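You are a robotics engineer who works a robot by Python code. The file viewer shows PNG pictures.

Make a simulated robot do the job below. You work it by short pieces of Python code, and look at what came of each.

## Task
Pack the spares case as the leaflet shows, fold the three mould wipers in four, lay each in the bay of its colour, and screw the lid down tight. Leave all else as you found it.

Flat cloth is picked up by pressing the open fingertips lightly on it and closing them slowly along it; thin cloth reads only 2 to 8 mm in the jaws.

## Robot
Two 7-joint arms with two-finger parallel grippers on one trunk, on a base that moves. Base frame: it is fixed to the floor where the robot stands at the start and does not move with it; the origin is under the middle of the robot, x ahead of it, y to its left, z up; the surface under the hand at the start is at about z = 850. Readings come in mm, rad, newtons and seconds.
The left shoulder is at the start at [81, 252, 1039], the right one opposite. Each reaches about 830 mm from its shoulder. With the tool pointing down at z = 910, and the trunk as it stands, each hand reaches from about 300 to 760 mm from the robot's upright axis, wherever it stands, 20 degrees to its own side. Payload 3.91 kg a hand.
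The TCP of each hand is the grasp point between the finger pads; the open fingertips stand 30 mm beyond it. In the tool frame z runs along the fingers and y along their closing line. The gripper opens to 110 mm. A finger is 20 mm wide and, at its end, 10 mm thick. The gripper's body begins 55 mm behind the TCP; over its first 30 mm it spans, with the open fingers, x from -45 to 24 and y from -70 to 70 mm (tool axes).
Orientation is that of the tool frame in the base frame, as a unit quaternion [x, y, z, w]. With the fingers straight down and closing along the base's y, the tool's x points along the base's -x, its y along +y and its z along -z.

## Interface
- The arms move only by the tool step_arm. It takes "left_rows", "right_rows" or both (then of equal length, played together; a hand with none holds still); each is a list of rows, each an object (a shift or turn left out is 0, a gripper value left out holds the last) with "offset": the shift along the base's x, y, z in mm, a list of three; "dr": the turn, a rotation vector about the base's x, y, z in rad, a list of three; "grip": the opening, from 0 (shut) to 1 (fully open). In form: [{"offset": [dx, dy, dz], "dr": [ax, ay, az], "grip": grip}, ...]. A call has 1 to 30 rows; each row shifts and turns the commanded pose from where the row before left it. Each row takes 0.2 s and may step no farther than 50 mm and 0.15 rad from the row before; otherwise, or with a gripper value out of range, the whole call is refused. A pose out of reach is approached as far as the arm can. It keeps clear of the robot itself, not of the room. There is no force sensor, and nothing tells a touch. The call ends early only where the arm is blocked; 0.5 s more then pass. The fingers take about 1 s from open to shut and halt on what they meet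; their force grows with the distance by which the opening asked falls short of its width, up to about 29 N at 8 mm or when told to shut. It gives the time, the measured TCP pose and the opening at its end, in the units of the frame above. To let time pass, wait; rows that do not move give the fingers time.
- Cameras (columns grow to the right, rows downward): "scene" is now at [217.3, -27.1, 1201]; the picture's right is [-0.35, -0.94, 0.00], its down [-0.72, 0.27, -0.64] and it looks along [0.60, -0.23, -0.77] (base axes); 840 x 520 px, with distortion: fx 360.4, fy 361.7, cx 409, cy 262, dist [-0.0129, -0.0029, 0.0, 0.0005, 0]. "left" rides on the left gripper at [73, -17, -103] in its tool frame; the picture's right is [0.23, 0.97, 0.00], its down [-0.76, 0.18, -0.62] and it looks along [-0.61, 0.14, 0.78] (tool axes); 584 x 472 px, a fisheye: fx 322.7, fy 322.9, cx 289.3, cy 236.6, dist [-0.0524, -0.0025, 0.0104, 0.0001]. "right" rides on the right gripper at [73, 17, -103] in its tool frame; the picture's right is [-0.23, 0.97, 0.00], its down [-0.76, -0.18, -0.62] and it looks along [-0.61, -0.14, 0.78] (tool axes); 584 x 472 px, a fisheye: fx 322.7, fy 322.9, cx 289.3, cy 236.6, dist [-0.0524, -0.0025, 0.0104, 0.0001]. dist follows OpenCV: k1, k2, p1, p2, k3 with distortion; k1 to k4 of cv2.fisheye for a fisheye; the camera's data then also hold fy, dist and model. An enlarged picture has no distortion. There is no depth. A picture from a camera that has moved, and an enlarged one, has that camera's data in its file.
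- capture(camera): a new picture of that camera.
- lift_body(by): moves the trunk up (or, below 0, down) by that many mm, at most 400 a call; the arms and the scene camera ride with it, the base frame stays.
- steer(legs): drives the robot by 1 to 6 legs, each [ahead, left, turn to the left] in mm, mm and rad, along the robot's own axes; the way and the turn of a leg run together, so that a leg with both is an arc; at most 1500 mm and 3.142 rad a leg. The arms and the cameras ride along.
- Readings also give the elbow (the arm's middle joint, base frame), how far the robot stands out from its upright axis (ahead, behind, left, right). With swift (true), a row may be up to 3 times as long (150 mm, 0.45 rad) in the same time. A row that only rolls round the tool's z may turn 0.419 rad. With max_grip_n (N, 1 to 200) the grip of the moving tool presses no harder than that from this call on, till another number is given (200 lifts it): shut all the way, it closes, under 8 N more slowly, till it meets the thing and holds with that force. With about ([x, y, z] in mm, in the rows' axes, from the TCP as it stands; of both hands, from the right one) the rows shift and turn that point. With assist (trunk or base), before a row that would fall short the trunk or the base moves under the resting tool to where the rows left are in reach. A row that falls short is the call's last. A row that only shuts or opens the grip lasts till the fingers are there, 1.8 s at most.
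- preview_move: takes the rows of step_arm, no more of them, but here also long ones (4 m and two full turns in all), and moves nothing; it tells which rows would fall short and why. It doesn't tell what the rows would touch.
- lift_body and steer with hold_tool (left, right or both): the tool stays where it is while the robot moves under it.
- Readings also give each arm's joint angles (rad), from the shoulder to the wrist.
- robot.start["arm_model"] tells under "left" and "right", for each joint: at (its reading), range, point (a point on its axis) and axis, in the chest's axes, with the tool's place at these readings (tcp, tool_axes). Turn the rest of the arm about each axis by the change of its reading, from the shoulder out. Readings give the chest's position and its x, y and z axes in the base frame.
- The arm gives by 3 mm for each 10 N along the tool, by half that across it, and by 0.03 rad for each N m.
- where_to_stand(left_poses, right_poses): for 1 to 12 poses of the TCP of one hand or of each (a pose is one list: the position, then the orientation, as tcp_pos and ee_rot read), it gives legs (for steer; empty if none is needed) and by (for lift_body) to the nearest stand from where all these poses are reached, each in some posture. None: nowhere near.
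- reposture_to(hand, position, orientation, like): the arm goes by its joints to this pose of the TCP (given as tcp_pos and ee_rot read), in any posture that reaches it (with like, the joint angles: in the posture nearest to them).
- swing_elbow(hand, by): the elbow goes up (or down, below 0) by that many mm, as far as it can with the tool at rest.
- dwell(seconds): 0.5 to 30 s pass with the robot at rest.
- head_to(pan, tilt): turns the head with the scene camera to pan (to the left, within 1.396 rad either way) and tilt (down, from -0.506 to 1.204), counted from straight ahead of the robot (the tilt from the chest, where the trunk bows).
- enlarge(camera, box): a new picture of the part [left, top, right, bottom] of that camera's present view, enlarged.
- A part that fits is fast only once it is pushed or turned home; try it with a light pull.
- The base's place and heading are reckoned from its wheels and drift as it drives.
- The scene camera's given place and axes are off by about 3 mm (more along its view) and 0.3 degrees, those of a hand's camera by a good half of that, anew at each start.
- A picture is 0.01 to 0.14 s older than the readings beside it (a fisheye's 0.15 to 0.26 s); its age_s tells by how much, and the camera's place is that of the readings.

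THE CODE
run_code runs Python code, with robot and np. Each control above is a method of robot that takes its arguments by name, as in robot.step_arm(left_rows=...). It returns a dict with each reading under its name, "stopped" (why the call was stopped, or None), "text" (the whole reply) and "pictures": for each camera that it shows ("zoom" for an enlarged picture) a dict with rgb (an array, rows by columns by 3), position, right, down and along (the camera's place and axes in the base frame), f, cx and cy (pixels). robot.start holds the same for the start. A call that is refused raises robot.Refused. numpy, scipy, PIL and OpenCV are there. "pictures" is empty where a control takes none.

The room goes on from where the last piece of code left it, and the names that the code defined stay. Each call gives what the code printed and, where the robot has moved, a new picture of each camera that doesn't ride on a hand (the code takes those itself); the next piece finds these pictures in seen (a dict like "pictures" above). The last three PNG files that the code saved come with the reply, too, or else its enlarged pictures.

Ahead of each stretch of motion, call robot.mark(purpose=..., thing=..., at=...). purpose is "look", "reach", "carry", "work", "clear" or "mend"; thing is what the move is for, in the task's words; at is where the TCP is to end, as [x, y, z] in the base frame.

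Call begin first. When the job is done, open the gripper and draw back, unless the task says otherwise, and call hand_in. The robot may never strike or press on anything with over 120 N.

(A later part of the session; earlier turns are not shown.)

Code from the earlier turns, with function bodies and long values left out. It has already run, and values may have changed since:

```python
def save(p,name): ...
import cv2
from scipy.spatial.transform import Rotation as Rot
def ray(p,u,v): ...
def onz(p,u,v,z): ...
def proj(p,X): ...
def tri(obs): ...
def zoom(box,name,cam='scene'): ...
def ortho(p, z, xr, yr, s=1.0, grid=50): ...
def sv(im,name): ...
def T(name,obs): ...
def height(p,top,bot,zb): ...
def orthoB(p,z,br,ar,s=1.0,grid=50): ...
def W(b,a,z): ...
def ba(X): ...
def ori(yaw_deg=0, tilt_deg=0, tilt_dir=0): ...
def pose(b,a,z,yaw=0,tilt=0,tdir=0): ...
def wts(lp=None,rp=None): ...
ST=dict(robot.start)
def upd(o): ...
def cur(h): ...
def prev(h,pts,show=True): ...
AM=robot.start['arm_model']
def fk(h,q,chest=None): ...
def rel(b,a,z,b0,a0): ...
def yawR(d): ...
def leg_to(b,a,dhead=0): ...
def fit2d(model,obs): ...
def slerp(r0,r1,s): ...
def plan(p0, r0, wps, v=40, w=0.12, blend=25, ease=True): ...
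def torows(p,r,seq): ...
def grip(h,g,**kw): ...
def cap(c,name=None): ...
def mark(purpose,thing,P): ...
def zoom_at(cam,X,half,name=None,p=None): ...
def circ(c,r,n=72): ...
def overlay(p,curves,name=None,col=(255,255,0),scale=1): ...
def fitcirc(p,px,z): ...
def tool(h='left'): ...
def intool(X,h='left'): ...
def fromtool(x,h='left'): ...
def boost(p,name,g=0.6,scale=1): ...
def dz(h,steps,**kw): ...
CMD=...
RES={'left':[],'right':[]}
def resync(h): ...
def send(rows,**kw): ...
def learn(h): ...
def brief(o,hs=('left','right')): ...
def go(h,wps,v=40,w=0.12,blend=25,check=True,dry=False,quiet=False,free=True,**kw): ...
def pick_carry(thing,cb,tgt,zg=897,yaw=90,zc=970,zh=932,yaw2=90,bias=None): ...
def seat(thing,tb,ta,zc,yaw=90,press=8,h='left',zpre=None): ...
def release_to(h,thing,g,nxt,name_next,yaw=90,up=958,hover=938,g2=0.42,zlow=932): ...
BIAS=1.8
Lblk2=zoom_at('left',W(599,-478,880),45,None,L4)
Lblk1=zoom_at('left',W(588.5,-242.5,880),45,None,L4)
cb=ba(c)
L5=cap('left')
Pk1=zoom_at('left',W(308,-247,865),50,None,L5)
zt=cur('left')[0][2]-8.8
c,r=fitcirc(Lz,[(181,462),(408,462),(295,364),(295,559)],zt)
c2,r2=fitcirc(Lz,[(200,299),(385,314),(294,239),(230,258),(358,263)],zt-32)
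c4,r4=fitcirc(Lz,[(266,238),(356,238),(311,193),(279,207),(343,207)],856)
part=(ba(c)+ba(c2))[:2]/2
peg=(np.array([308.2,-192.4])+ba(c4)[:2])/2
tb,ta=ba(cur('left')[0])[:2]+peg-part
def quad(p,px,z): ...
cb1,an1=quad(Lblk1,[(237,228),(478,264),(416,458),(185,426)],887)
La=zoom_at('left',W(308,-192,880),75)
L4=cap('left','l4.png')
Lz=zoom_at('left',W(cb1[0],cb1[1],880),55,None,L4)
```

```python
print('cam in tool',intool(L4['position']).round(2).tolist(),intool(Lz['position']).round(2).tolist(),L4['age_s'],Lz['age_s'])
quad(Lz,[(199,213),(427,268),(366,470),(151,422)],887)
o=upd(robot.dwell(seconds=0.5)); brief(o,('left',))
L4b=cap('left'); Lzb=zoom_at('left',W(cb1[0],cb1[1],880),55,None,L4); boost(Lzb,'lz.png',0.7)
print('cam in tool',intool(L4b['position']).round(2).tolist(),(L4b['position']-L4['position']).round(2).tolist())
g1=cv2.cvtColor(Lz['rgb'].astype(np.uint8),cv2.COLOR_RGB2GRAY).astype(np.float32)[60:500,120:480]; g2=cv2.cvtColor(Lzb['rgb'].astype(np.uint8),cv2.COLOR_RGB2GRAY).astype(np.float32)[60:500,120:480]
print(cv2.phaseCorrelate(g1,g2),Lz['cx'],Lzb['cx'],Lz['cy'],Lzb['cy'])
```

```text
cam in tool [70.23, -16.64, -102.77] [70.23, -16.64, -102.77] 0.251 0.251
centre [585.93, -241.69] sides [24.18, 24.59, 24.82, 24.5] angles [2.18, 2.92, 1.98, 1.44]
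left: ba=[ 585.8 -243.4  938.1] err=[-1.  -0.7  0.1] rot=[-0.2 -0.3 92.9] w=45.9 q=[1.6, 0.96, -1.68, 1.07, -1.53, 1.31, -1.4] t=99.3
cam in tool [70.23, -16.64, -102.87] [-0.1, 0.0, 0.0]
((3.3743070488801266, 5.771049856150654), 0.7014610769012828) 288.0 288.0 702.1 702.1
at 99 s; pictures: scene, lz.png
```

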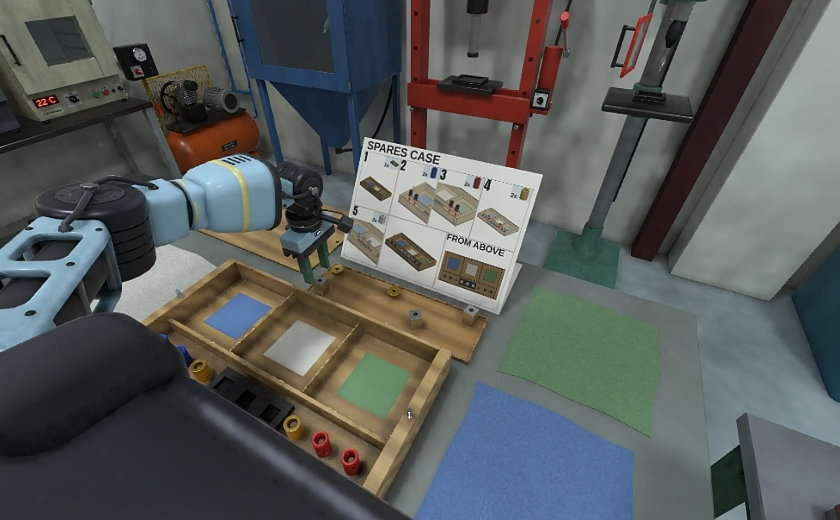

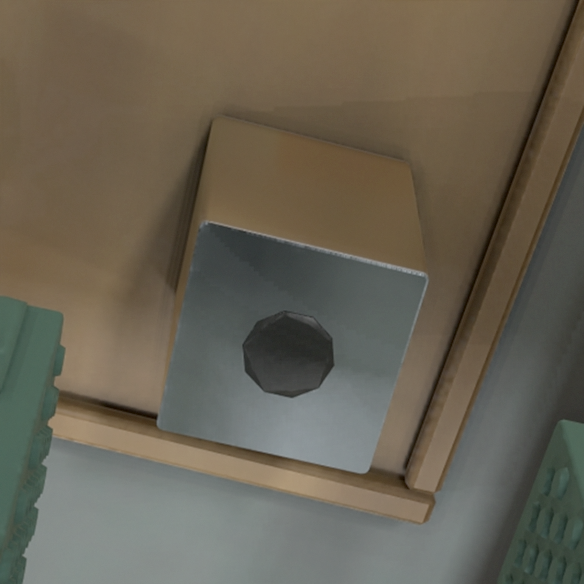

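```python
def settle(h='left',n=2): return send({h:[{'offset':[0,0,0]}]*n})
_go=go
def go(h,wps,v=40,w=0.12,blend=25,check=True,dry=False,quiet=False,free=True,rest=0,**kw):
    p,r=CMD[h]; rows=torows(p,r,plan(p,r,wps,v,w,blend))+[{'offset':[0,0,0]}]*rest
    if check or dry:
        pv=robot.preview_move(**{h+'_rows':rows[:30]})
        if dry or 'every row is in reach' not in pv['text']:
            print(len(rows),'rows; PREVIEW:',pv['text'])
            if dry: return None
            raise RuntimeError('not in reach')
    o=send({h:rows},**kw)
    if not quiet: brief(o,(h,))
    if free: learn(h)
    return o
def pick_carry(thing,cb,tgt,zg=897,yaw=90,zc=970,zh=932,yaw2=90):
    mark('reach',thing,W(cb[0],cb[1],zg))
    bv=BIAS*np.array([np.sin(np.radians(yaw)),-np.cos(np.radians(yaw))]); pb,pa=cb[0]+bv[0],cb[1]+bv[1]
    go('left',[(W(pb,pa,zg+22),ori(yaw)),(W(pb,pa,zg),ori(yaw))],v=[22,16],quiet=True)
    grip('left',0.0)
    pg=ba(cur('left')[0])
    if ST['left_width']<18: raise RuntimeError('no part in hand')
    mark('carry',thing,W(tgt[0],tgt[1],zg+4))
    am=pa+(tgt[1]-pa)*0.35
    go('left',[(W(pb,pa,zc),ori(yaw)),(W(490,am,zc),slerp(ori(yaw),ori(yaw2),0.4)),(W(tgt[0]+12,tgt[1],952),ori(yaw2)),(W(tgt[0],tgt[1],zh),ori(yaw2))],v=[35,46,46,18],blend=22,rest=2)
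    return pg
BIAS=1.3
pg=pick_carry('steel block',(585.5,-241.2),(308.8,-247.5),zg=899,yaw=92.1,zh=919,yaw2=90.2)
L5=cap('left')
Lz=zoom_at('left',W(308,-250,878),65,None,L5); boost(Lz,'lz.png',0.5); boost(L5,'l5.png',0.7)
Pk2=zoom_at('left',W(308,-302,865),50,None,L5); boost(Pk2,'pk2.png',0.45)
```

```text
left: ba=[ 587.3 -241.1  899.1] err=[0.4 0.  0.1] rot=[-0.2 -0.1 92.2] w=23.2 q=[1.53, 0.91, -1.68, 0.98, -1.52, 1.24, -1.45] t=101.0
left: ba=[ 308.7 -245.9  918. ] err=[-0.1  1.6 -1. ] rot=[ 0.1  0.1 90. ] w=23.6 q=[1.53, 1.74, -1.81, 2.13, -1.8, 1.14, -1.13] t=103.7
at 104 s; pictures: scene, lz.png, l5.png, pk2.png
```

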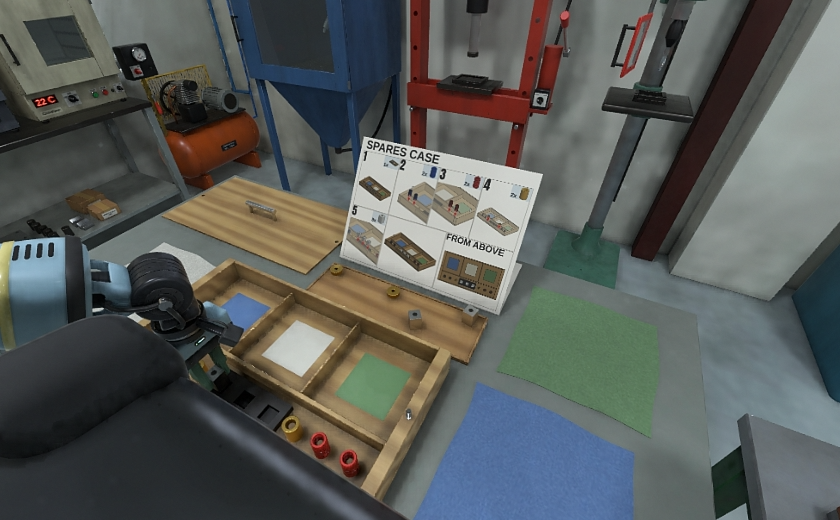

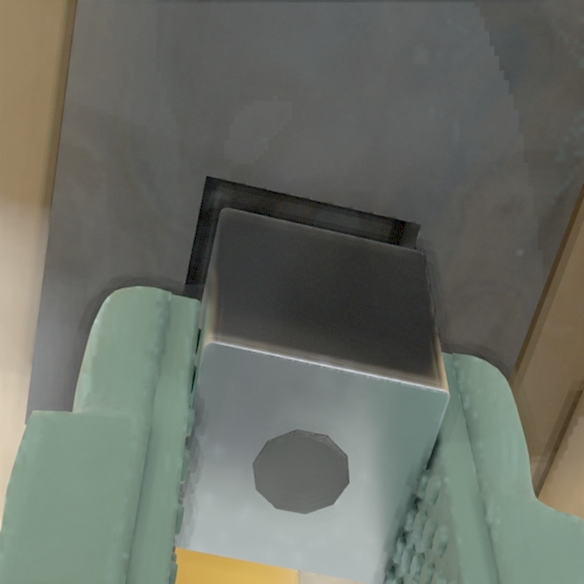

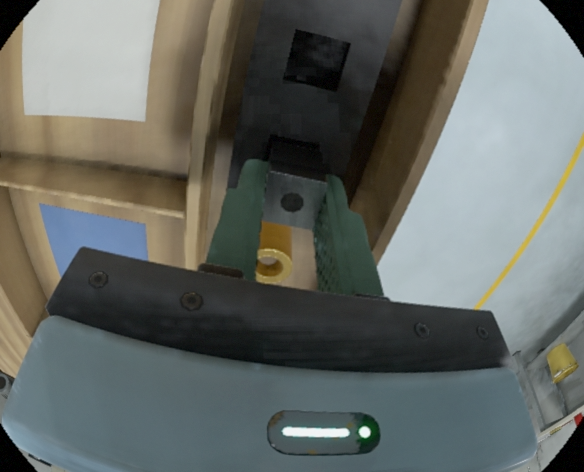

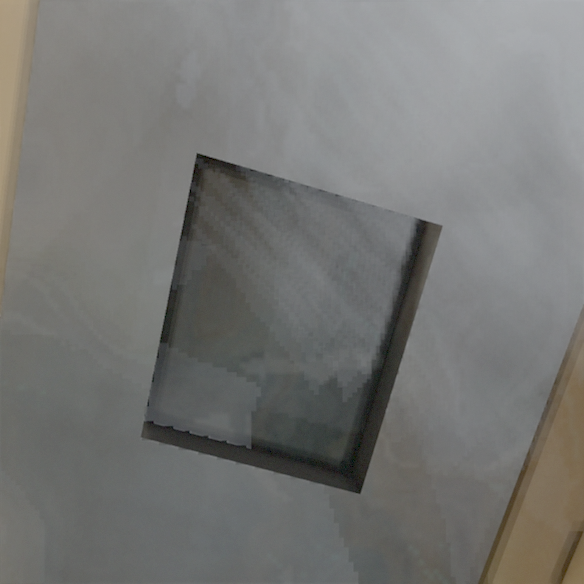

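```python
zT=cur('left')[0][2]; print('cam in tool',intool(Lz['position']))
pk=[ba(onz(Lz,u,v,868)) for u,v in [(206,176),(421,224)]]; print('pocket rim',np.round(pk,2).tolist(),np.linalg.norm(pk[0]-pk[1]))
quad(Pk2,[(197,153),(442,225),(360,493),(141,437)],868)
for zb in (zT-44,zT-43,zT-45):
    bl=[ba(onz(Lz,u,v,zb)) for u,v in [(220,207),(427,252)]]; tp=[ba(onz(Lz,u,v,zb+32)) for u,v in [(206,341),(450,391),(175,548),(301,471)]]
    print(zb,'bottom',np.round(bl,2).tolist(),np.linalg.norm(bl[0]-bl[1]).round(2),'top',np.round(tp,2).tolist(),np.linalg.norm(tp[0]-tp[1]).round(2))
```

```text
cam in tool [  71.6  -15.8 -103.4]
pocket rim [[321.14, -260.17, 868.0], [294.81, -260.28, 868.0]] 26.335925545059442
centre [307.95, -302.89] sides [26.21, 26.27, 26.22, 26.31] angles [0.09, 0.03, 0.18, -0.0]
874.0 bottom [[319.04, -259.24, 874.0], [294.32, -259.41, 874.0]] 24.73 top [[319.02, -258.62, 906.0], [294.54, -258.74, 906.0], [317.63, -233.78, 906.0], [306.7, -246.36, 906.0]] 24.48
875.0 bottom [[319.08, -259.63, 875.0], [294.52, -259.81, 875.0]] 24.56 top [[319.07, -259.13, 907.0], [294.8, -259.25, 907.0], [317.7, -234.5, 907.0], [306.85, -246.97, 907.0]] 24.27
873.0 bottom [[319.0, -258.84, 873.0], [294.11, -259.02, 873.0]] 24.89 top [[318.97, -258.11, 905.0], [294.28, -258.23, 905.0], [317.57, -233.05, 905.0], [306.54, -245.74, 905.0]] 24.69
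at 104 s; pictures: none, as the robot has not moved
```

```python
def insert(d,yaw=90.2,zin=906.5,zend=895):
    p=ba(CMD['left'][0]); tb,ta=p[0]+d[0],p[1]+d[1]
    mark('work','steel block',W(tb,ta,902))
    go('left',[(W(tb,ta,915),ori(yaw)),(W(tb,ta,zin),ori(yaw))],v=[4,4],blend=0,check=False,free=False)
    if cur('left')[0][2]>zin+3: print('ON RIM'); return False,tb,ta
    go('left',[(W(tb,ta,zend),ori(yaw))],v=4,blend=0,check=False,free=False)
    return True,tb,ta
ok,tb,ta=insert((1.3,-0.2))
La=zoom_at('left',W(308,-250,875),65); boost(La,'la.png',0.5)
```

```text
left: ba=[ 310.8 -246.8  908. ] err=[0.7 0.7 1.5] rot=[ 0.1  0.1 90. ] w=23.6 q=[1.51, 1.72, -1.83, 2.11, -1.82, 1.11, -1.12] t=104.9
left: ba=[ 310.  -246.6  903.8] err=[-0.1  0.9  8.8] rot=[ 0.1  0.  90. ] w=23.6 q=[1.5, 1.71, -1.83, 2.1, -1.83, 1.1, -1.12] t=105.9
at 106 s; pictures: scene, la.png
```

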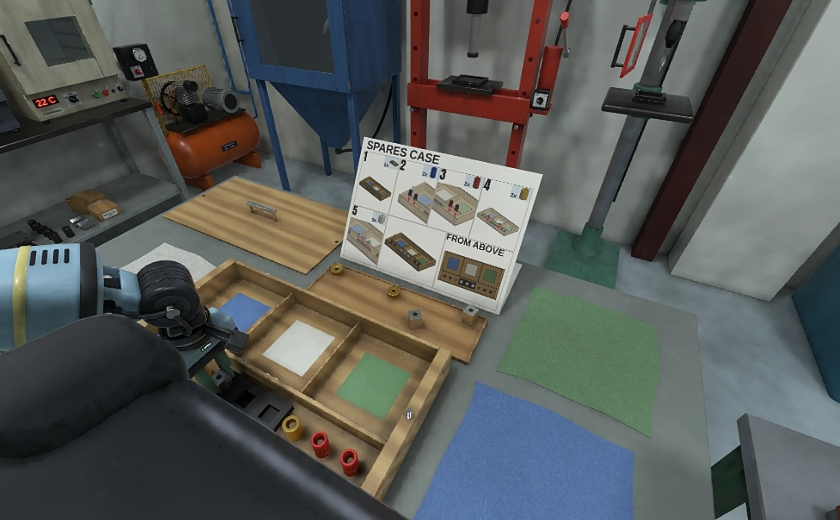

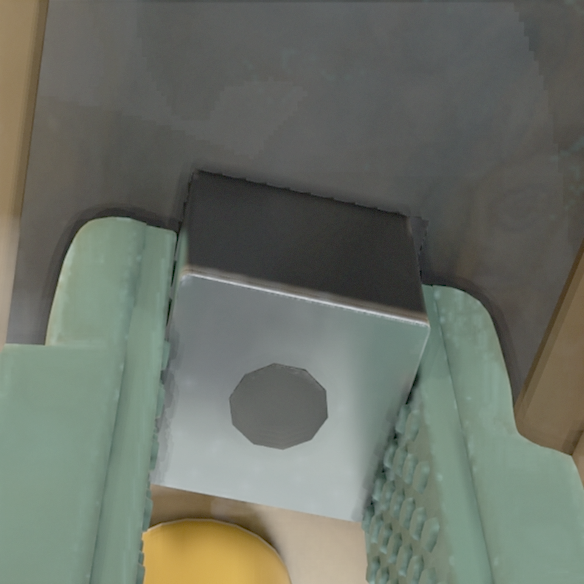

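```python
dz('left',[4,3])
send({'left':[{'grip':0.0},{'offset':[0,0,0]}]},max_grip_n=3); brief({},('left',))
dz('left',[2,2,2,0,0])
Lb=zoom_at('left',W(308,-250,875),65); boost(Lb,'lb.png',0.5)
print([ba(onz(La,229,405,891.8)),ba(onz(La,328,405,891.8))])
```

```text
left: ba=[ 310.1 -246.6  903.9] err=[0.  0.9 1.9] rot=[ 0.3  0.  90. ] w=23.6 q=[1.5, 1.71, -1.83, 2.1, -1.83, 1.1, -1.11] t=106.5
left: ba=[ 310.  -247.1  903.8] err=[-0.1  0.4  1.8] rot=[-0.1 -0.  90. ] w=24.0 q=[1.5, 1.71, -1.83, 2.1, -1.82, 1.09, -1.12] t=107.0
left: ba=[ 309.8 -247.2  908.5] err=[-0.3  0.3  0.5] rot=[-0.2  0.4 89.9] w=24.0 q=[1.5, 1.72, -1.82, 2.11, -1.81, 1.11, -1.13] t=108.1
[array([ 314. , -247.1,  891.8]), array([ 304.4, -249.4,  891.8])]
at 108 s; pictures: scene, lb.png
```

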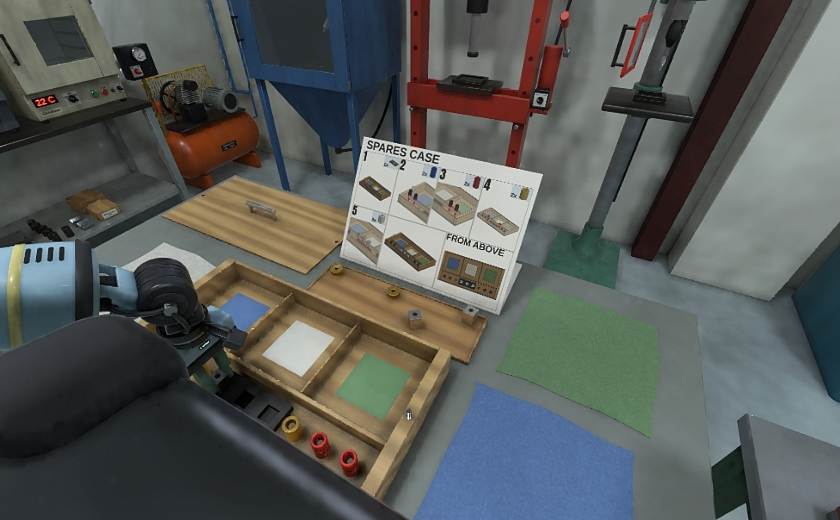

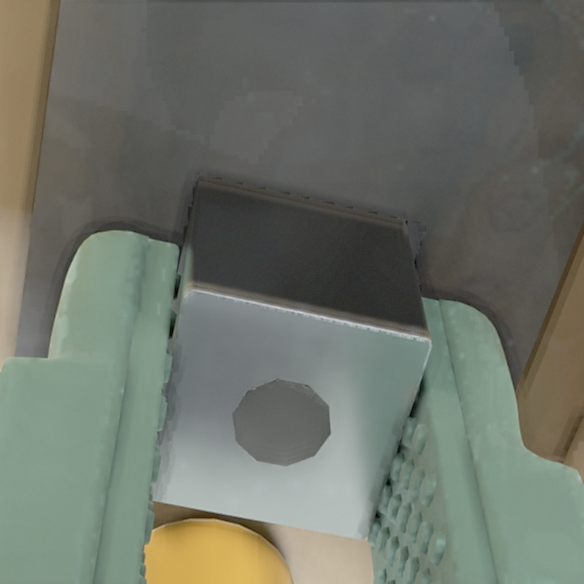

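```python
mark('work','steel block',W(tb,ta,903))
go('left',[(W(tb,ta,904),ori(90.2),0.0),(W(tb,ta,899.5),ori(90.2),0.0)],v=[3,4],blend=0,check=False,free=False,max_grip_n=200)
def release_to(h,thing,g,nxt,name_next,yaw=90,up=958,hover=938,g2=0.42,zlow=932):
    p=ba(CMD[h][0]); r=CMD[h][1]; zm=cur(h)[0][2]
    mark('clear',thing,W(p[0],p[1],zlow))
    send({h:[{'offset':[0,0,float(np.clip(zm-1.0-p[2],-20,20))]},{'grip':g}]},max_grip_n=200)
    mark('reach',name_next,W(nxt[0],nxt[1],897))
    am=p[1]+(nxt[1]-p[1])*0.35
    go(h,[(W(p[0],p[1],zlow+6),r,g),(W(420,am,up),slerp(r,ori(yaw),0.4),g2),(W(nxt[0],nxt[1],up),ori(yaw),g2),(W(nxt[0],nxt[1],hover),ori(yaw),g2)],v=[30,46,46,25],w=0.13,blend=14,rest=1)
release_to('left','steel block',0.38,(599,-477.5),'steel block',yaw=127.3,zlow=936)
L4=cap('left','l4.png')
Lz=zoom_at('left',W(598,-478,880),55,None,L4); boost(Lz,'lz.png',0.7)
```

```text
left: ba=[ 310.7 -247.6  904.4] err=[ 0.6 -0.1  4.9] rot=[-0.3  0.4 90. ] w=23.6 q=[1.49, 1.71, -1.82, 2.1, -1.82, 1.09, -1.12] t=109.2
left: ba=[ 598.5 -478.8  938.4] err=[-0.5 -1.3  0.4] rot=[  0.2  -0.1 127.3] w=46.5 q=[1.62, 0.66, -1.69, 1.32, -1.64, 1.34, -0.23] t=112.8
at 113 s; pictures: scene, l4.png, lz.png
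```

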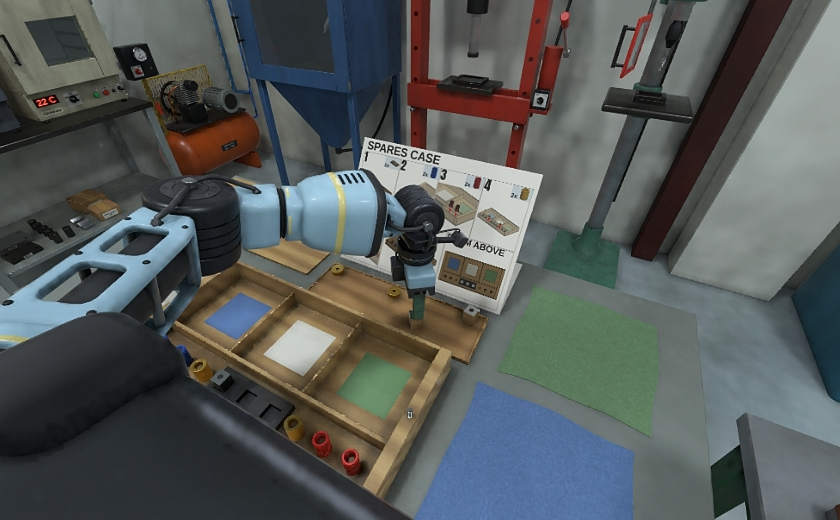

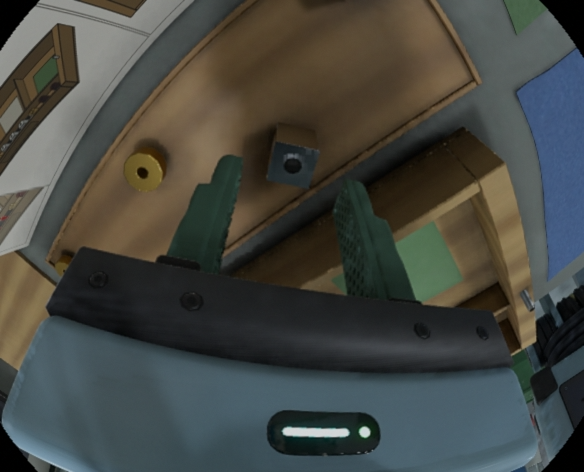

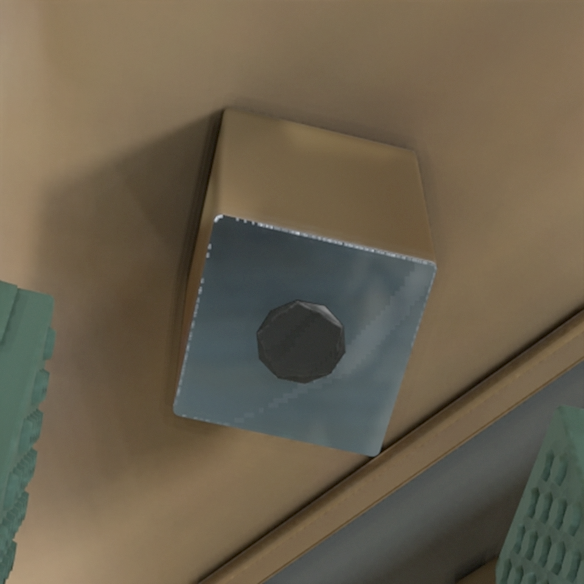

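```python
cb,an=quad(Lz,[(215,213),(438,262),(378,459),(171,414)],887)
print('nut2',ba(onz(L4,143.5,172.5,868)))
pg=pick_carry('steel block',cb,(310,-302.6),zg=899,yaw=90+an,zh=918.5,yaw2=90.2)
L5=cap('left')
Lz=zoom_at('left',W(308,-303,878),65,None,L5); boost(Lz,'lz.png',0.5)
Pk2=zoom_at('left',W(308,-357,865),50,None,L5); boost(Pk2,'pk2.png',0.45)
```

```text
centre [597.77, -478.57] sides [23.55, 24.01, 23.83, 23.59] angles [37.63, 37.59, 36.61, 36.92]
nut2 [ 651.4 -398.   868. ]
left: ba=[ 600.2 -478.8  900.6] err=[ 1.2 -1.   1.4] rot=[  0.2  -0.1 127.3] w=23.2 q=[1.56, 0.63, -1.71, 1.27, -1.66, 1.28, -0.24] t=114.8
left: ba=[ 309.5 -303.8  917.2] err=[-0.5 -1.2 -1.3] rot=[-0.1 -0.  90.2] w=23.2 q=[1.49, 1.66, -1.81, 2.25, -1.89, 1.16, -0.9] t=117.9
at 118 s; pictures: scene, lz.png, pk2.png
```

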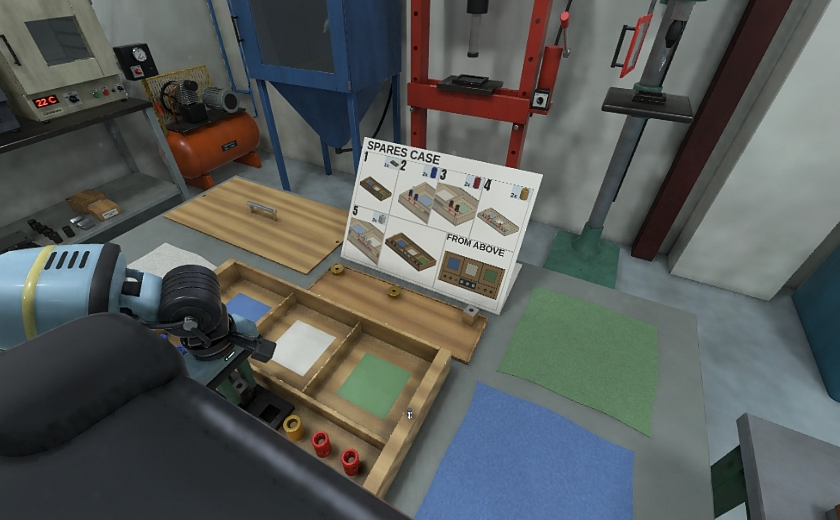

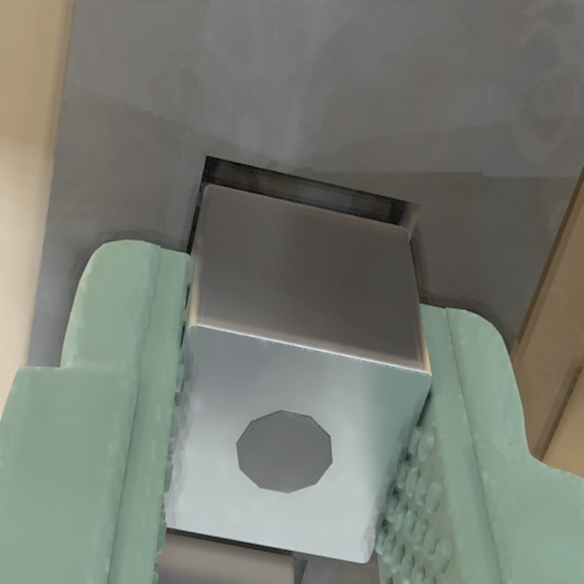

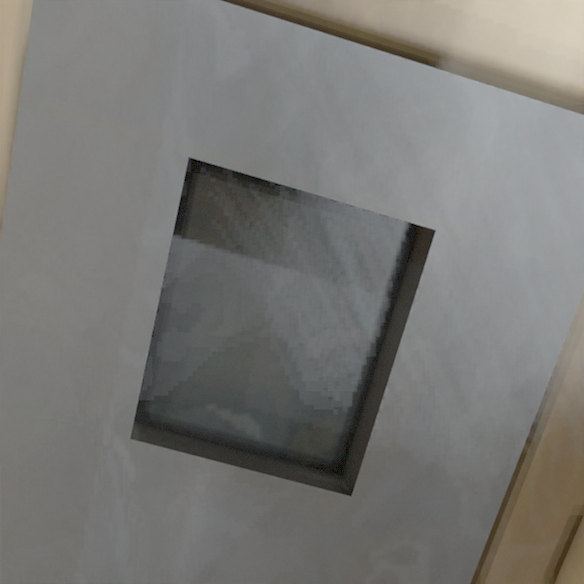

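```python
def edge_at_width(p,px,wd):
    z=870.
    for i in range(4):
        e=[ba(onz(p,u,v,z)) for u,v in px]; w_=np.linalg.norm(e[0]-e[1]); zc_=p['position'][2]; z=zc_-(zc_-z)*wd/w_
    e=[ba(onz(p,u,v,z)) for u,v in px]; d=e[0]-e[1]
    return (e[0]+e[1])/2,np.degrees(np.arctan2(d[1],d[0]))
def block_off(p,pk,bl,tp):
    P,ap=edge_at_width(p,pk,26.0); B,ab=edge_at_width(p,bl,24.3); Tt,at=edge_at_width(p,tp,24.0)
    print('pocket',P,round(ap,2),'bottom',B,round(ab,2),'top',Tt,round(at,2))
    zb=P[2]+(CMD['left'][0][2]-912.3); e=[ba(onz(p,u,v,zb)) for u,v in bl]; B2=(e[0]+e[1])/2; print('bottom by height',B2)
    Bm=(B+B2)/2
    return np.array([P[0]-Bm[0],P[1]+13-(Bm[1]+12.1)])
d=block_off(Lz,[(206,155),(420,204)],[(206,183),(410,228)],[(189,322),(432,373)]); print('shift',d)
quad(Pk2,[(189,157),(435,230),(351,495),(131,438)],868)
assert np.linalg.norm(d)<3
ok,tb,ta=insert(d,zend=898)
La=zoom_at('left',W(308,-303,875),65); boost(La,'la.png',0.5)
if ok and cur('left')[0][2]<907:
    cb3=np.array([(674.4+646.8)/2,(-564.2-583.9)/2]); 
    release_to('left','steel block',0.38,(cb3[0]+1.5,cb3[1]),'steel block',yaw=80,zlow=936)
    L4=cap('left','l4.png')
    Lz=zoom_at('left',W(cb3[0],cb3[1],880),55,None,L4); boost(Lz,'lz.png',0.7)
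```

```text
pocket [ 308.5 -315.3  868.4] 0.05 bottom [ 308.8 -313.9  873. ] 0.36 top [ 309.1 -314.1  906.8] 0.1
bottom by height [ 309.  -314.5  874.5]
shift [-0.4 -0.2]
centre [308.34, -357.55] sides [26.06, 26.06, 26.03, 26.11] angles [-0.03, 0.05, 0.08, 0.13]
left: ba=[ 309.6 -303.4  906.6] err=[ 0.2 -0.4  0.1] rot=[-0.1 -0.  90.2] w=23.2 q=[1.47, 1.64, -1.82, 2.23, -1.91, 1.13, -0.9] t=119.0
left: ba=[ 309.2 -303.6  904.2] err=[-0.3 -0.7  6.2] rot=[ 0.  -0.3 90.4] w=23.2 q=[1.46, 1.63, -1.82, 2.22, -1.92, 1.12, -0.89] t=120.0
left: ba=[ 664.4 -574.3  939.6] err=[ 2.3 -0.2  1.6] rot=[ 0.1 -0.2 79.9] w=46.3 q=[1.61, 0.26, -1.66, 0.82, -1.6, 1.37, -1.16] t=123.7
at 124 s; pictures: scene, la.png, l4.png, lz.png
```

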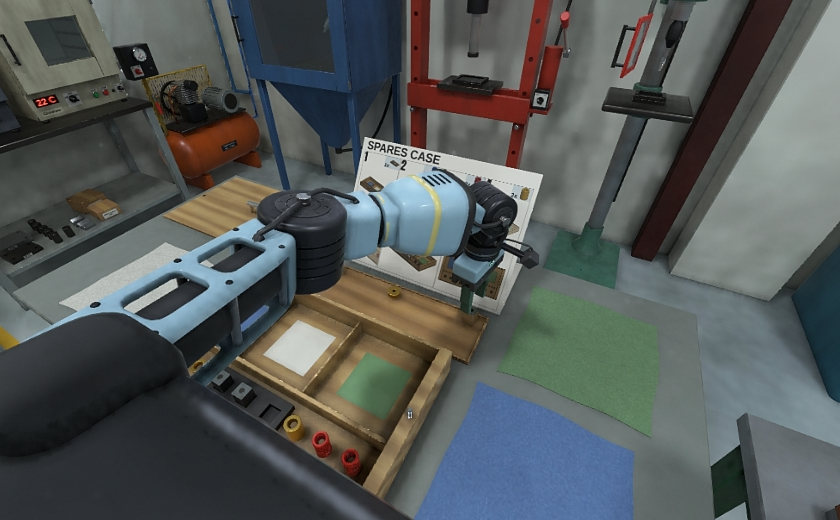

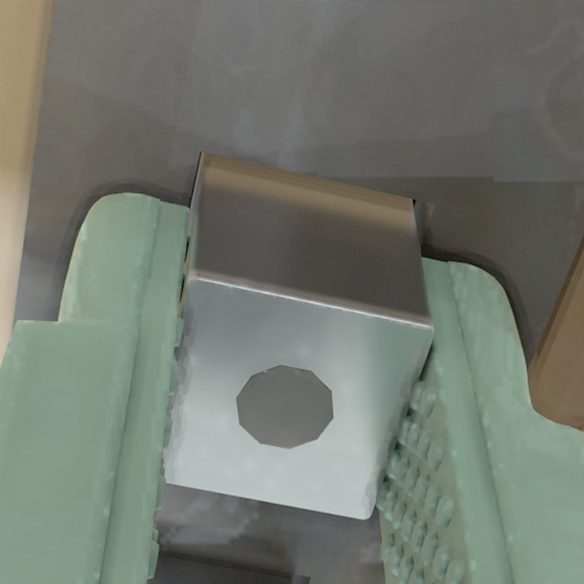

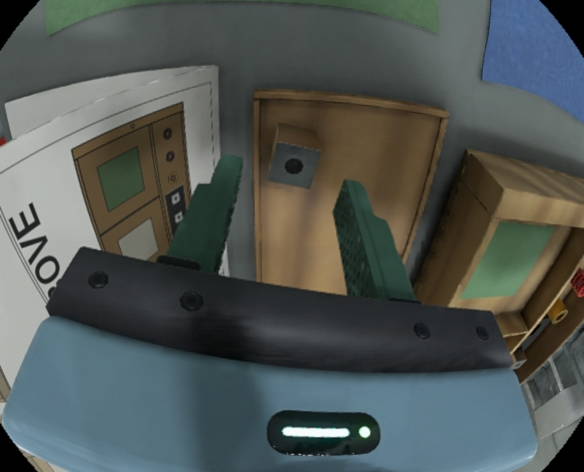

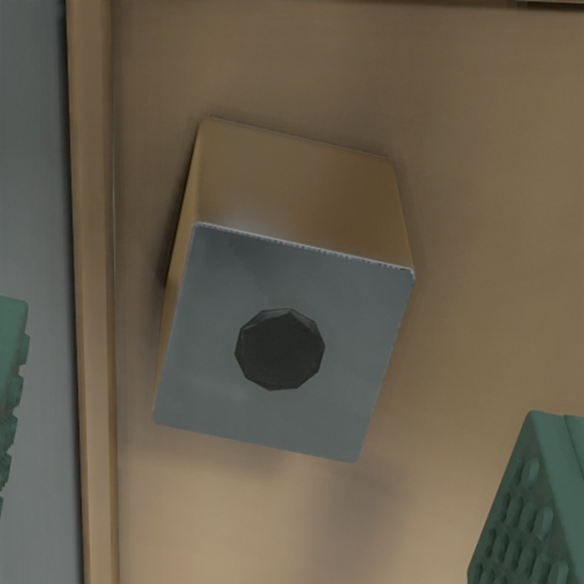

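```python
cb,an=quad(Lz,[(197,221),(416,269),(357,464),(151,422)],887)
print('leaflet foot',ba(onz(L4,218,66,851)),ba(onz(L4,228,270,851)))
pg=pick_carry('steel block',cb,(309.3,-357.6),zg=899,yaw=90+an,zh=918.5,yaw2=90.2)
L5=cap('left')
Lz=zoom_at('left',W(308,-358,878),65,None,L5); boost(Lz,'lz.png',0.5)
```

```text
centre [661.74, -573.43] sides [23.4, 24.0, 23.91, 23.9] angles [-9.73, -9.54, -9.97, -10.77]
leaflet foot [ 708.8 -622.3  851. ] [ 710. -458.  851.]
left: ba=[ 664.4 -574.   898.6] err=[ 1.2 -0.3 -0.4] rot=[ 0.1 -0.2 79.9] w=23.4 q=[1.54, 0.22, -1.67, 0.73, -1.61, 1.31, -1.21] t=125.6
left: ba=[ 308.2 -357.7  919.7] err=[-1.1 -0.1  1.2] rot=[ 0.  -0.4 90.1] w=23.4 q=[1.56, 1.55, -1.89, 2.35, -1.96, 1.21, -0.69] t=128.9
at 129 s; pictures: scene, lz.png
```

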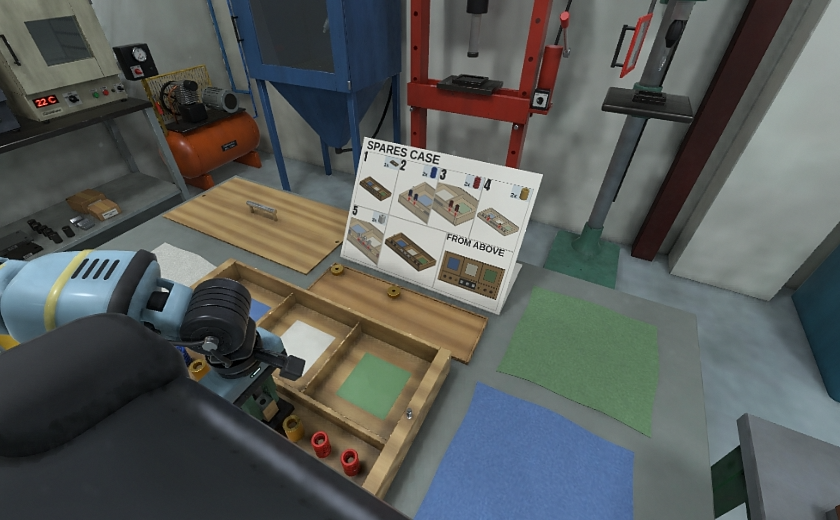

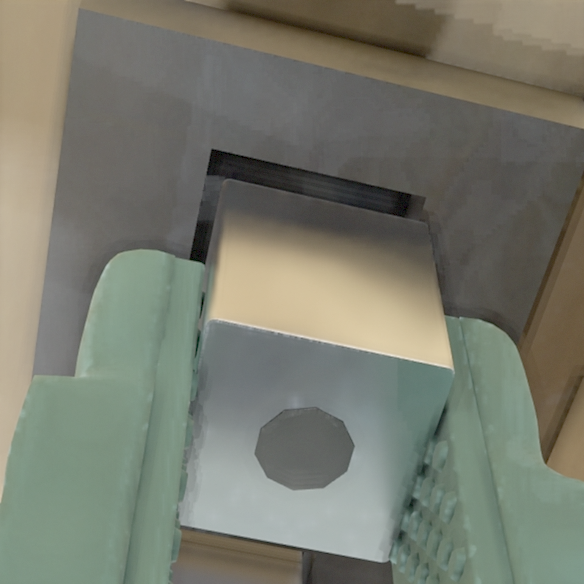

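```python
brief({},('left',))
d=block_off(Lz,[(211,149),(425,197)],[(225,178),(431,223)],[(208,318),(454,369)]); print('shift',d)
assert np.linalg.norm(d)<3
ok,tb,ta=insert(d,zend=898)
La=zoom_at('left',W(308,-358,875),65); boost(La,'la.png',0.5)
S6=cap('scene')
sv(orthoB(S6,851,(220,940),(-1050,-560),1.6,50),'o1.png')
```

```text
left: ba=[ 308.2 -357.7  919.7] err=[-0.9 -0.1  1.1] rot=[ 0.  -0.4 90.1] w=23.4 q=[1.56, 1.55, -1.89, 2.35, -1.96, 1.21, -0.69] t=128.9
pocket [ 308.2 -371.3  868.1] 0.11 bottom [ 307.  -370.9  874.6] 0.29 top [ 307.3 -371.   908.5] 0.06
bottom by height [ 307.  -370.8  874.5]
shift [1.2 0.5]
left: ba=[ 309.3 -358.3  908. ] err=[-1.1 -1.2  1.5] rot=[ 0.1 -0.2 90.1] w=23.4 q=[1.54, 1.53, -1.9, 2.33, -1.99, 1.18, -0.68] t=130.4
left: ba=[ 311.5 -358.4  901.8] err=[ 1.1 -1.2  3.8] rot=[ 0.  -0.4 90. ] w=23.4 q=[1.52, 1.52, -1.9, 2.32, -2.0, 1.17, -0.67] t=131.2
at 131 s; pictures: scene, la.png, o1.png
```

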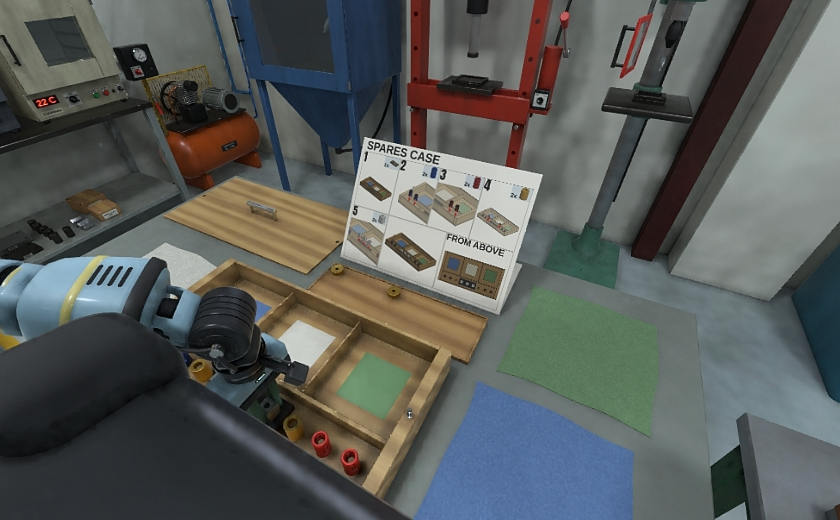

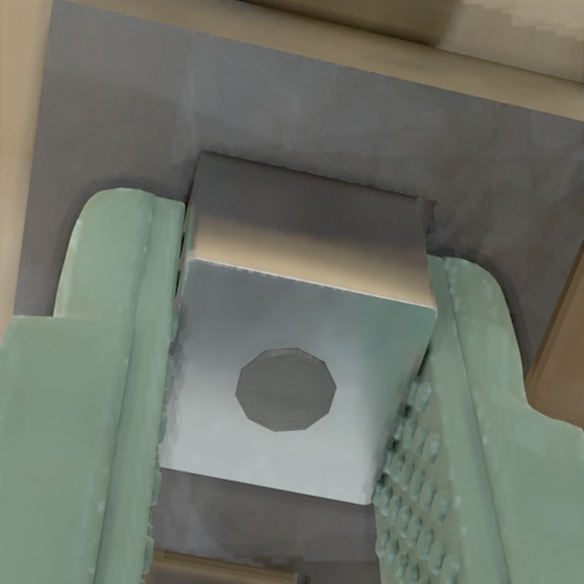

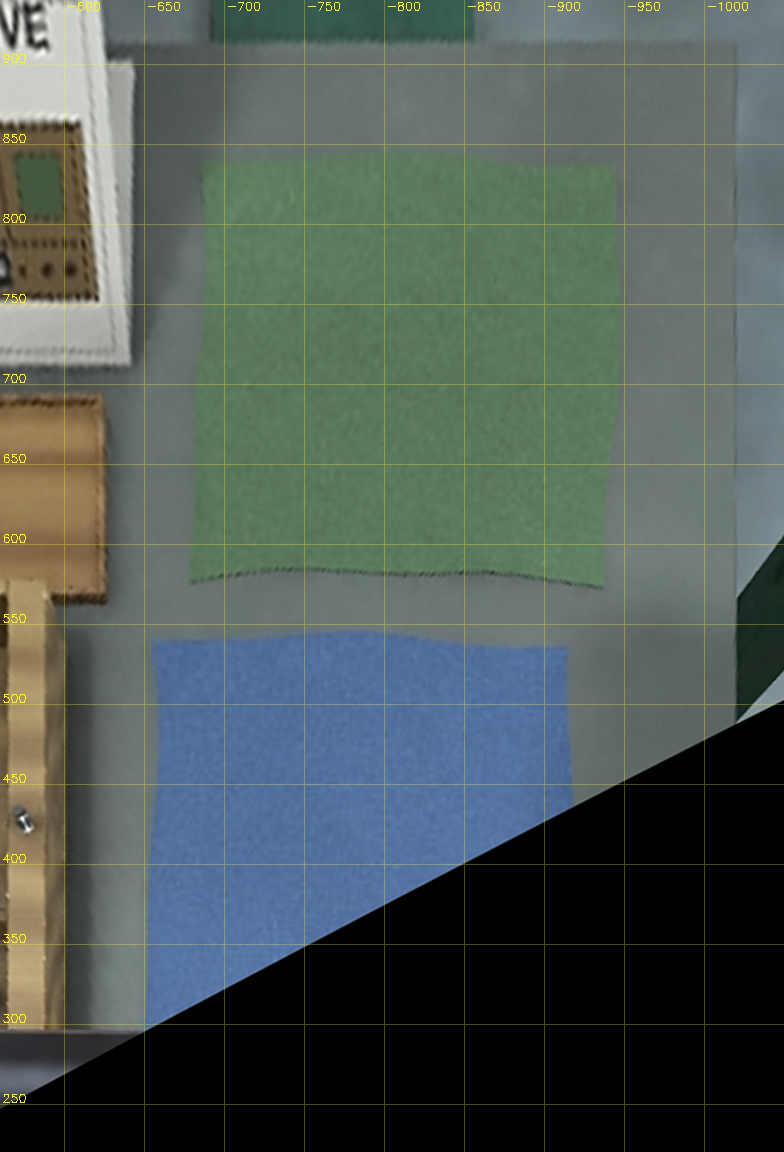

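```python
from scipy.optimize import least_squares
def ik(h,P,R,q0,wq=0.5):
    lo=np.array(AM[h]['range'])[:,0]+0.03; hi=np.array(AM[h]['range'])[:,1]-0.03; q0=np.clip(q0,lo+1e-3,hi-1e-3)
    def f(q):
        p,Rm,_,_=fk(h,q); return np.r_[p-P,200*(Rot.from_matrix(Rm)*R.inv()).as_rotvec(),wq*(q-q0)]
    s=least_squares(f,q0,bounds=(lo,hi)); return s.x,np.linalg.norm(s.fun[:6])
P,Rm,pts,_=fk('left',ST['left_joint angles']); print('model check',ba(P),'shoulder',ba(pts[1]),'elbow',ba(pts[3]))
def show(h,P,R,q0):
    q,e=ik(h,P,R,np.array(q0,float)); _,_,pts,_=fk(h,q); print(h,ba(P),np.round(q,2).tolist(),'err',round(e,1),'elbow',ba(pts[3])); return q
show('left',W(408,-672,882),ori(90),[1.5,0.6,-1.8,2.0,-1.9,1.3,0])
for seed in ([1.5,0.8,1.8,2.0,1.9,-1.3,0],[1.5,0.8,1.8,2.0,1.9,1.3,0],[1.5,0.8,1.8,2.0,-1.3,1.3,0],[1.5,0.8,1.8,2.0,-1.3,-1.3,0]):
    for yw in (90,0,-90):
        print(yw,end=' '); show('right',W(408,-897,960),ori(yw),seed)
```

```text
model check [ 309.9 -358.1  902.1] shoulder [  70.2 -489.2 1244.1] elbow [ 114.6 -158.6 1223.7]
left [ 408. -672.  882.] [1.5, 0.44, -1.81, 1.9, -1.92, 1.33, -0.03] err 0.0 elbow [ 372.2 -377.  1155.4]
90 right [ 408. -897.  960.] [2.2, -0.37, 2.54, 1.95, 1.42, 1.17, 0.25] err 138.2 elbow [ 364.5 -891.  1353. ]
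0 right [ 408. -897.  960.] [2.94, 2.54, 2.54, 2.48, 2.83, 1.25, -2.27] err 200.9 elbow [  -24.  -1167.8   973.5]
-90 right [ 408. -897.  960.] [2.94, 2.54, 2.54, 2.48, 2.83, 1.25, -0.7] err 200.9 elbow [  -24.  -1167.8   973.5]
90 right [ 408. -897.  960.] [2.2, -0.37, 2.54, 1.95, 1.42, 1.17, 0.25] err 138.2 elbow [ 364.5 -891.  1353. ]
0 right [ 408. -897.  960.] [2.2, -0.37, 2.54, 1.95, 1.42, 1.17, 1.82] err 138.2 elbow [ 364.5 -891.  1353. ]
-90 right [ 408. -897.  960.] [2.21, -0.37, 2.54, 2.15, 1.68, 1.16, 2.97] err 143.7 elbow [ 362.7 -891.  1357.8]
90 right [ 408. -897.  960.] [2.2, -0.37, 2.54, 1.95, 1.42, 1.17, 0.25] err 138.2 elbow [ 364.5 -891.  1353. ]
0 right [ 408. -897.  960.] [2.2, -0.37, 2.54, 1.95, 1.42, 1.17, 1.82] err 138.2 elbow [ 364.5 -891.  1353. ]
-90 right [ 408. -897.  960.] [2.2, -0.37, 2.54, 1.95, -1.72, -1.17, 0.25] err 138.2 elbow [ 364.5 -891.  1352.9]
90 right [ 408. -897.  960.] [2.21, -0.37, 2.54, 2.15, -1.46, -1.16, 2.97] err 143.7 elbow [ 362.7 -891.  1357.8]
0 right [ 408. -897.  960.] [2.2, -0.37, 2.54, 1.95, -1.72, -1.17, -1.32] err 138.2 elbow [ 364.5 -891.  1352.9]
-90 right [ 408. -897.  960.] [2.2, -0.37, 2.54, 1.95, -1.72, -1.17, 0.25] err 138.2 elbow [ 364.5 -891.  1352.9]
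at 131 s; pictures: none, as the robot has not moved
```

```python
rng=np.random.default_rng(0)
def sols(h,P,R,elbow,n=25):
    lo=np.array(AM[h]['range'])[:,0]+0.03; hi=np.array(AM[h]['range'])[:,1]-0.03; out=[]
    def f(q):
        p,Rm,pts,_=fk(h,q); return np.r_[p-P,200*(Rot.from_matrix(Rm)*R.inv()).as_rotvec(),0.02*(pts[3]-elbow)]
    for i in range(n):
        s=least_squares(f,rng.uniform(lo,hi),bounds=(lo,hi),max_nfev=60)
        if np.linalg.norm(s.fun[:6])<2 and not any(np.abs(s.x-o).max()<0.3 for o in out): out.append(s.x)
    for q in out: print(h,np.round(q,2).tolist(),'elbow',ba(fk(h,q)[2][3]))
    return out
for yw in (90,-90):
    print(yw); sols('right',W(408,-897,960),ori(yw),W(330,-1180,1190),20)
print(ST['right_joint angles'],ba(ST['right_elbow']),ba(ST['right_tcp_pos']))
```

```text
90
right [1.57, 0.72, -1.65, 2.11, -1.81, 1.47, 2.97] elbow [  327.8 -1192.6  1188.2]
right [1.58, 0.72, -1.67, 2.11, 1.34, -1.46, -0.17] elbow [  328.6 -1192.5  1191.2]
-90
right [1.57, 0.72, -1.65, 2.11, 1.33, -1.47, 2.97] elbow [  327.8 -1192.6  1188.3]
right [1.58, 0.72, -1.67, 2.11, -1.8, 1.46, -0.17] elbow [  328.6 -1192.4  1191.2]
[-0.403, 2.107, 0.305, 1.89, 1.908, -1.114, 0.482] [  189.8 -1277.5  1375.7] [  450.5 -1173.4  1056.9]
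at 131 s; pictures: none, as the robot has not moved
```

```python
p=ba(CMD['left'][0]); zm=cur('left')[0][2]
mark('clear','steel block',W(p[0],p[1],945))
send({'left':[{'offset':[0,0,float(np.clip(zm-p[2],-20,20))]},{'grip':0.38}]},max_grip_n=200)
mark('reach','blue wiper',W(408,-672,881))
go('left',[(W(p[0],p[1],940),ori(90),0.38),(W(400,-440,985),ori(90),0.42),(W(408,-560,985),ori(90),0.45)],v=[30,44,44],blend=14,rest=1)
L6=cap('left','l6.png')
upd(robot.head_to(pan=0.0,tilt=0.85))
S7=cap('scene')
sv(np.hstack([orthoB(S7,851,(220,640),(-1000,-580),1.6,50),orthoB(L6,851,(220,640),(-1000,-580),1.6,50)]),'o1.png')
```

```text
left: ba=[ 408.1 -561.1  986. ] err=[ 0.1 -1.1  1. ] rot=[ 0.2  0.3 90.2] w=49.3 q=[1.7, 0.81, -1.73, 2.17, -1.72, 1.43, -0.19] t=134.2
at 136 s; pictures: scene, l6.png, o1.png
```

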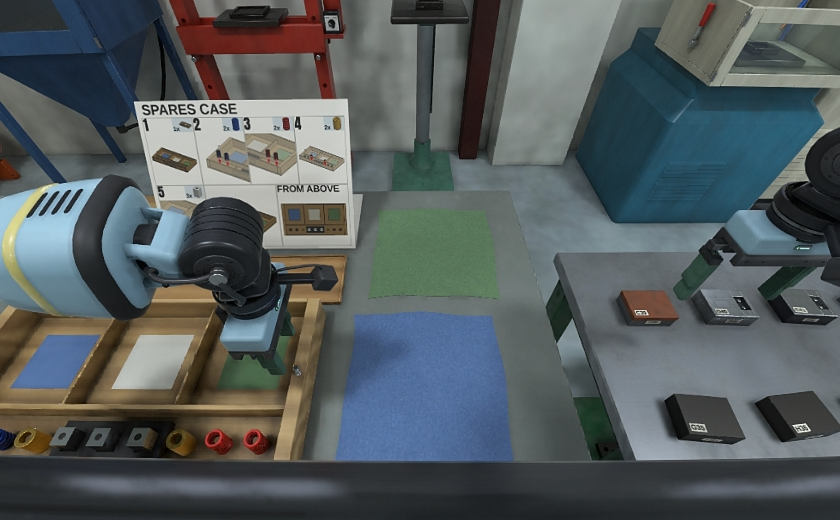

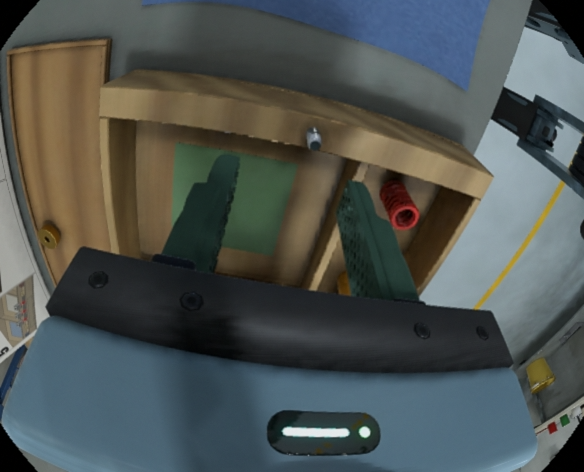

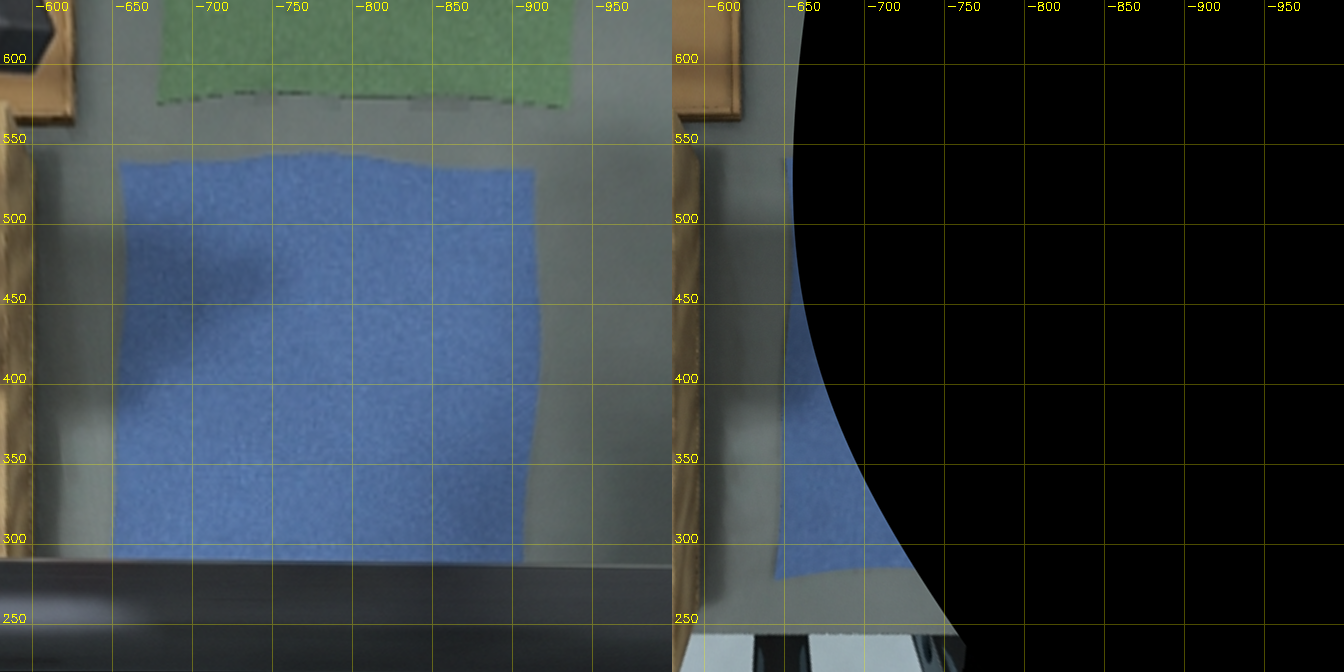

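```python
mark('reach','blue wiper',W(407,-892,881))
o=upd(robot.reposture_to(hand='right',position=[float(v) for v in W(407,-900,985)],orientation=[float(v) for v in ori(90).as_quat()],like=[1.58,0.72,-1.67,2.11,1.34,-1.46,-0.17]))
print(o['stopped']); CMD['right']=[W(407,-900,985),ori(90)]; RES['right']=[1]; brief(o)
def plan2(wl,wr,v=40,w=0.12,blend=25):
    # both hands through the same number of waypoints, in step
    (pl,rl),(pr,rr)=CMD['left'],CMD['right']
    sl=plan(pl,rl,wl,v,w,blend); sr=plan(pr,rr,wr,v,w,blend)
    n=max(len(sl),len(sr))
    def stretch(p,r,seq,n):
        if len(seq)==n: return seq
        full=[(p,r,seq[0][2])]+seq; out=[]
        for k in range(1,n+1):
            u=k*len(seq)/n; i=min(int(u-1e-9),len(seq)-1); s=u-i
            out.append((full[i][0]+(full[i+1][0]-full[i][0])*s,slerp(full[i][1],full[i+1][1],s),full[i+1][2]))
        return out
    return torows(pl,rl,stretch(pl,rl,sl,n)),torows(pr,rr,stretch(pr,rr,sr,n))
def run2(rl,rr,dry=False,check=True,free=True,rest=0,quiet=False,**kw):
    rl=rl+[{'offset':[0,0,0]}]*rest; rr=rr+[{'offset':[0,0,0]}]*rest
    if check or dry:
        pv=robot.preview_move(left_rows=rl[:30],right_rows=rr[:30])
        if dry or 'fall short' in pv['text']:
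            print(len(rl),'rows; PREVIEW:',pv['text'])
            if dry: return None
            raise RuntimeError('not in reach')
    o=send({'left':rl,'right':rr},**kw)
    if not quiet: brief(o,('left',)); brief(o,('right',))
    if free: learn('left'); learn('right')
    return o
def go2(wl,wr,v=40,w=0.12,blend=25,**kw):
    rl,rr=plan2(wl,wr,v,w,blend); return run2(rl,rr,**kw)
go2([(W(410,-660,975),ori(90),0.45),(W(410,-668,905),ori(90),0.45)],[(W(407,-894,960),ori(90),0.45),(W(407,-892,905),ori(90),0.45)],v=30,rest=1)
L7=cap('left','l7.png'); R7=cap('right','r7.png')
sv(np.hstack([orthoB(L7,851,(220,640),(-1000,-580),1.6,50),orthoB(R7,851,(220,640),(-1000,-580),1.6,50)]),'o1.png')
```

```text
None
left: ba=[ 408.3 -561.4  986.1] err=[ 0.3 -1.2  1. ] rot=[ 0.1  0.1 90.2] w=49.3 q=[1.7, 0.82, -1.73, 2.17, -1.72, 1.43, -0.19] right: ba=[ 406.8 -900.   984.2] err=[-0.2  0.  -0.8] rot=[ 0.5 -0.1 90. ] w=109.9 q=[1.59, 0.74, -1.6, 2.14, 1.38, -1.51, -0.17] t=140.6
left: ba=[ 411.4 -667.3  905.7] err=[1.4 0.7 0.7] rot=[ 0.2  0.3 90.2] w=49.3 q=[1.54, 0.46, -1.79, 1.93, -1.87, 1.35, -0.03] t=142.4
right: ba=[ 407.4 -891.3  906.4] err=[0.4 0.7 1.4] rot=[ 0.5 -0.1 90. ] w=49.3 q=[1.44, 0.69, -1.69, 2.04, 1.21, -1.4, -0.18] t=142.4
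at 142 s; pictures: scene, l7.png, r7.png, o1.png
```

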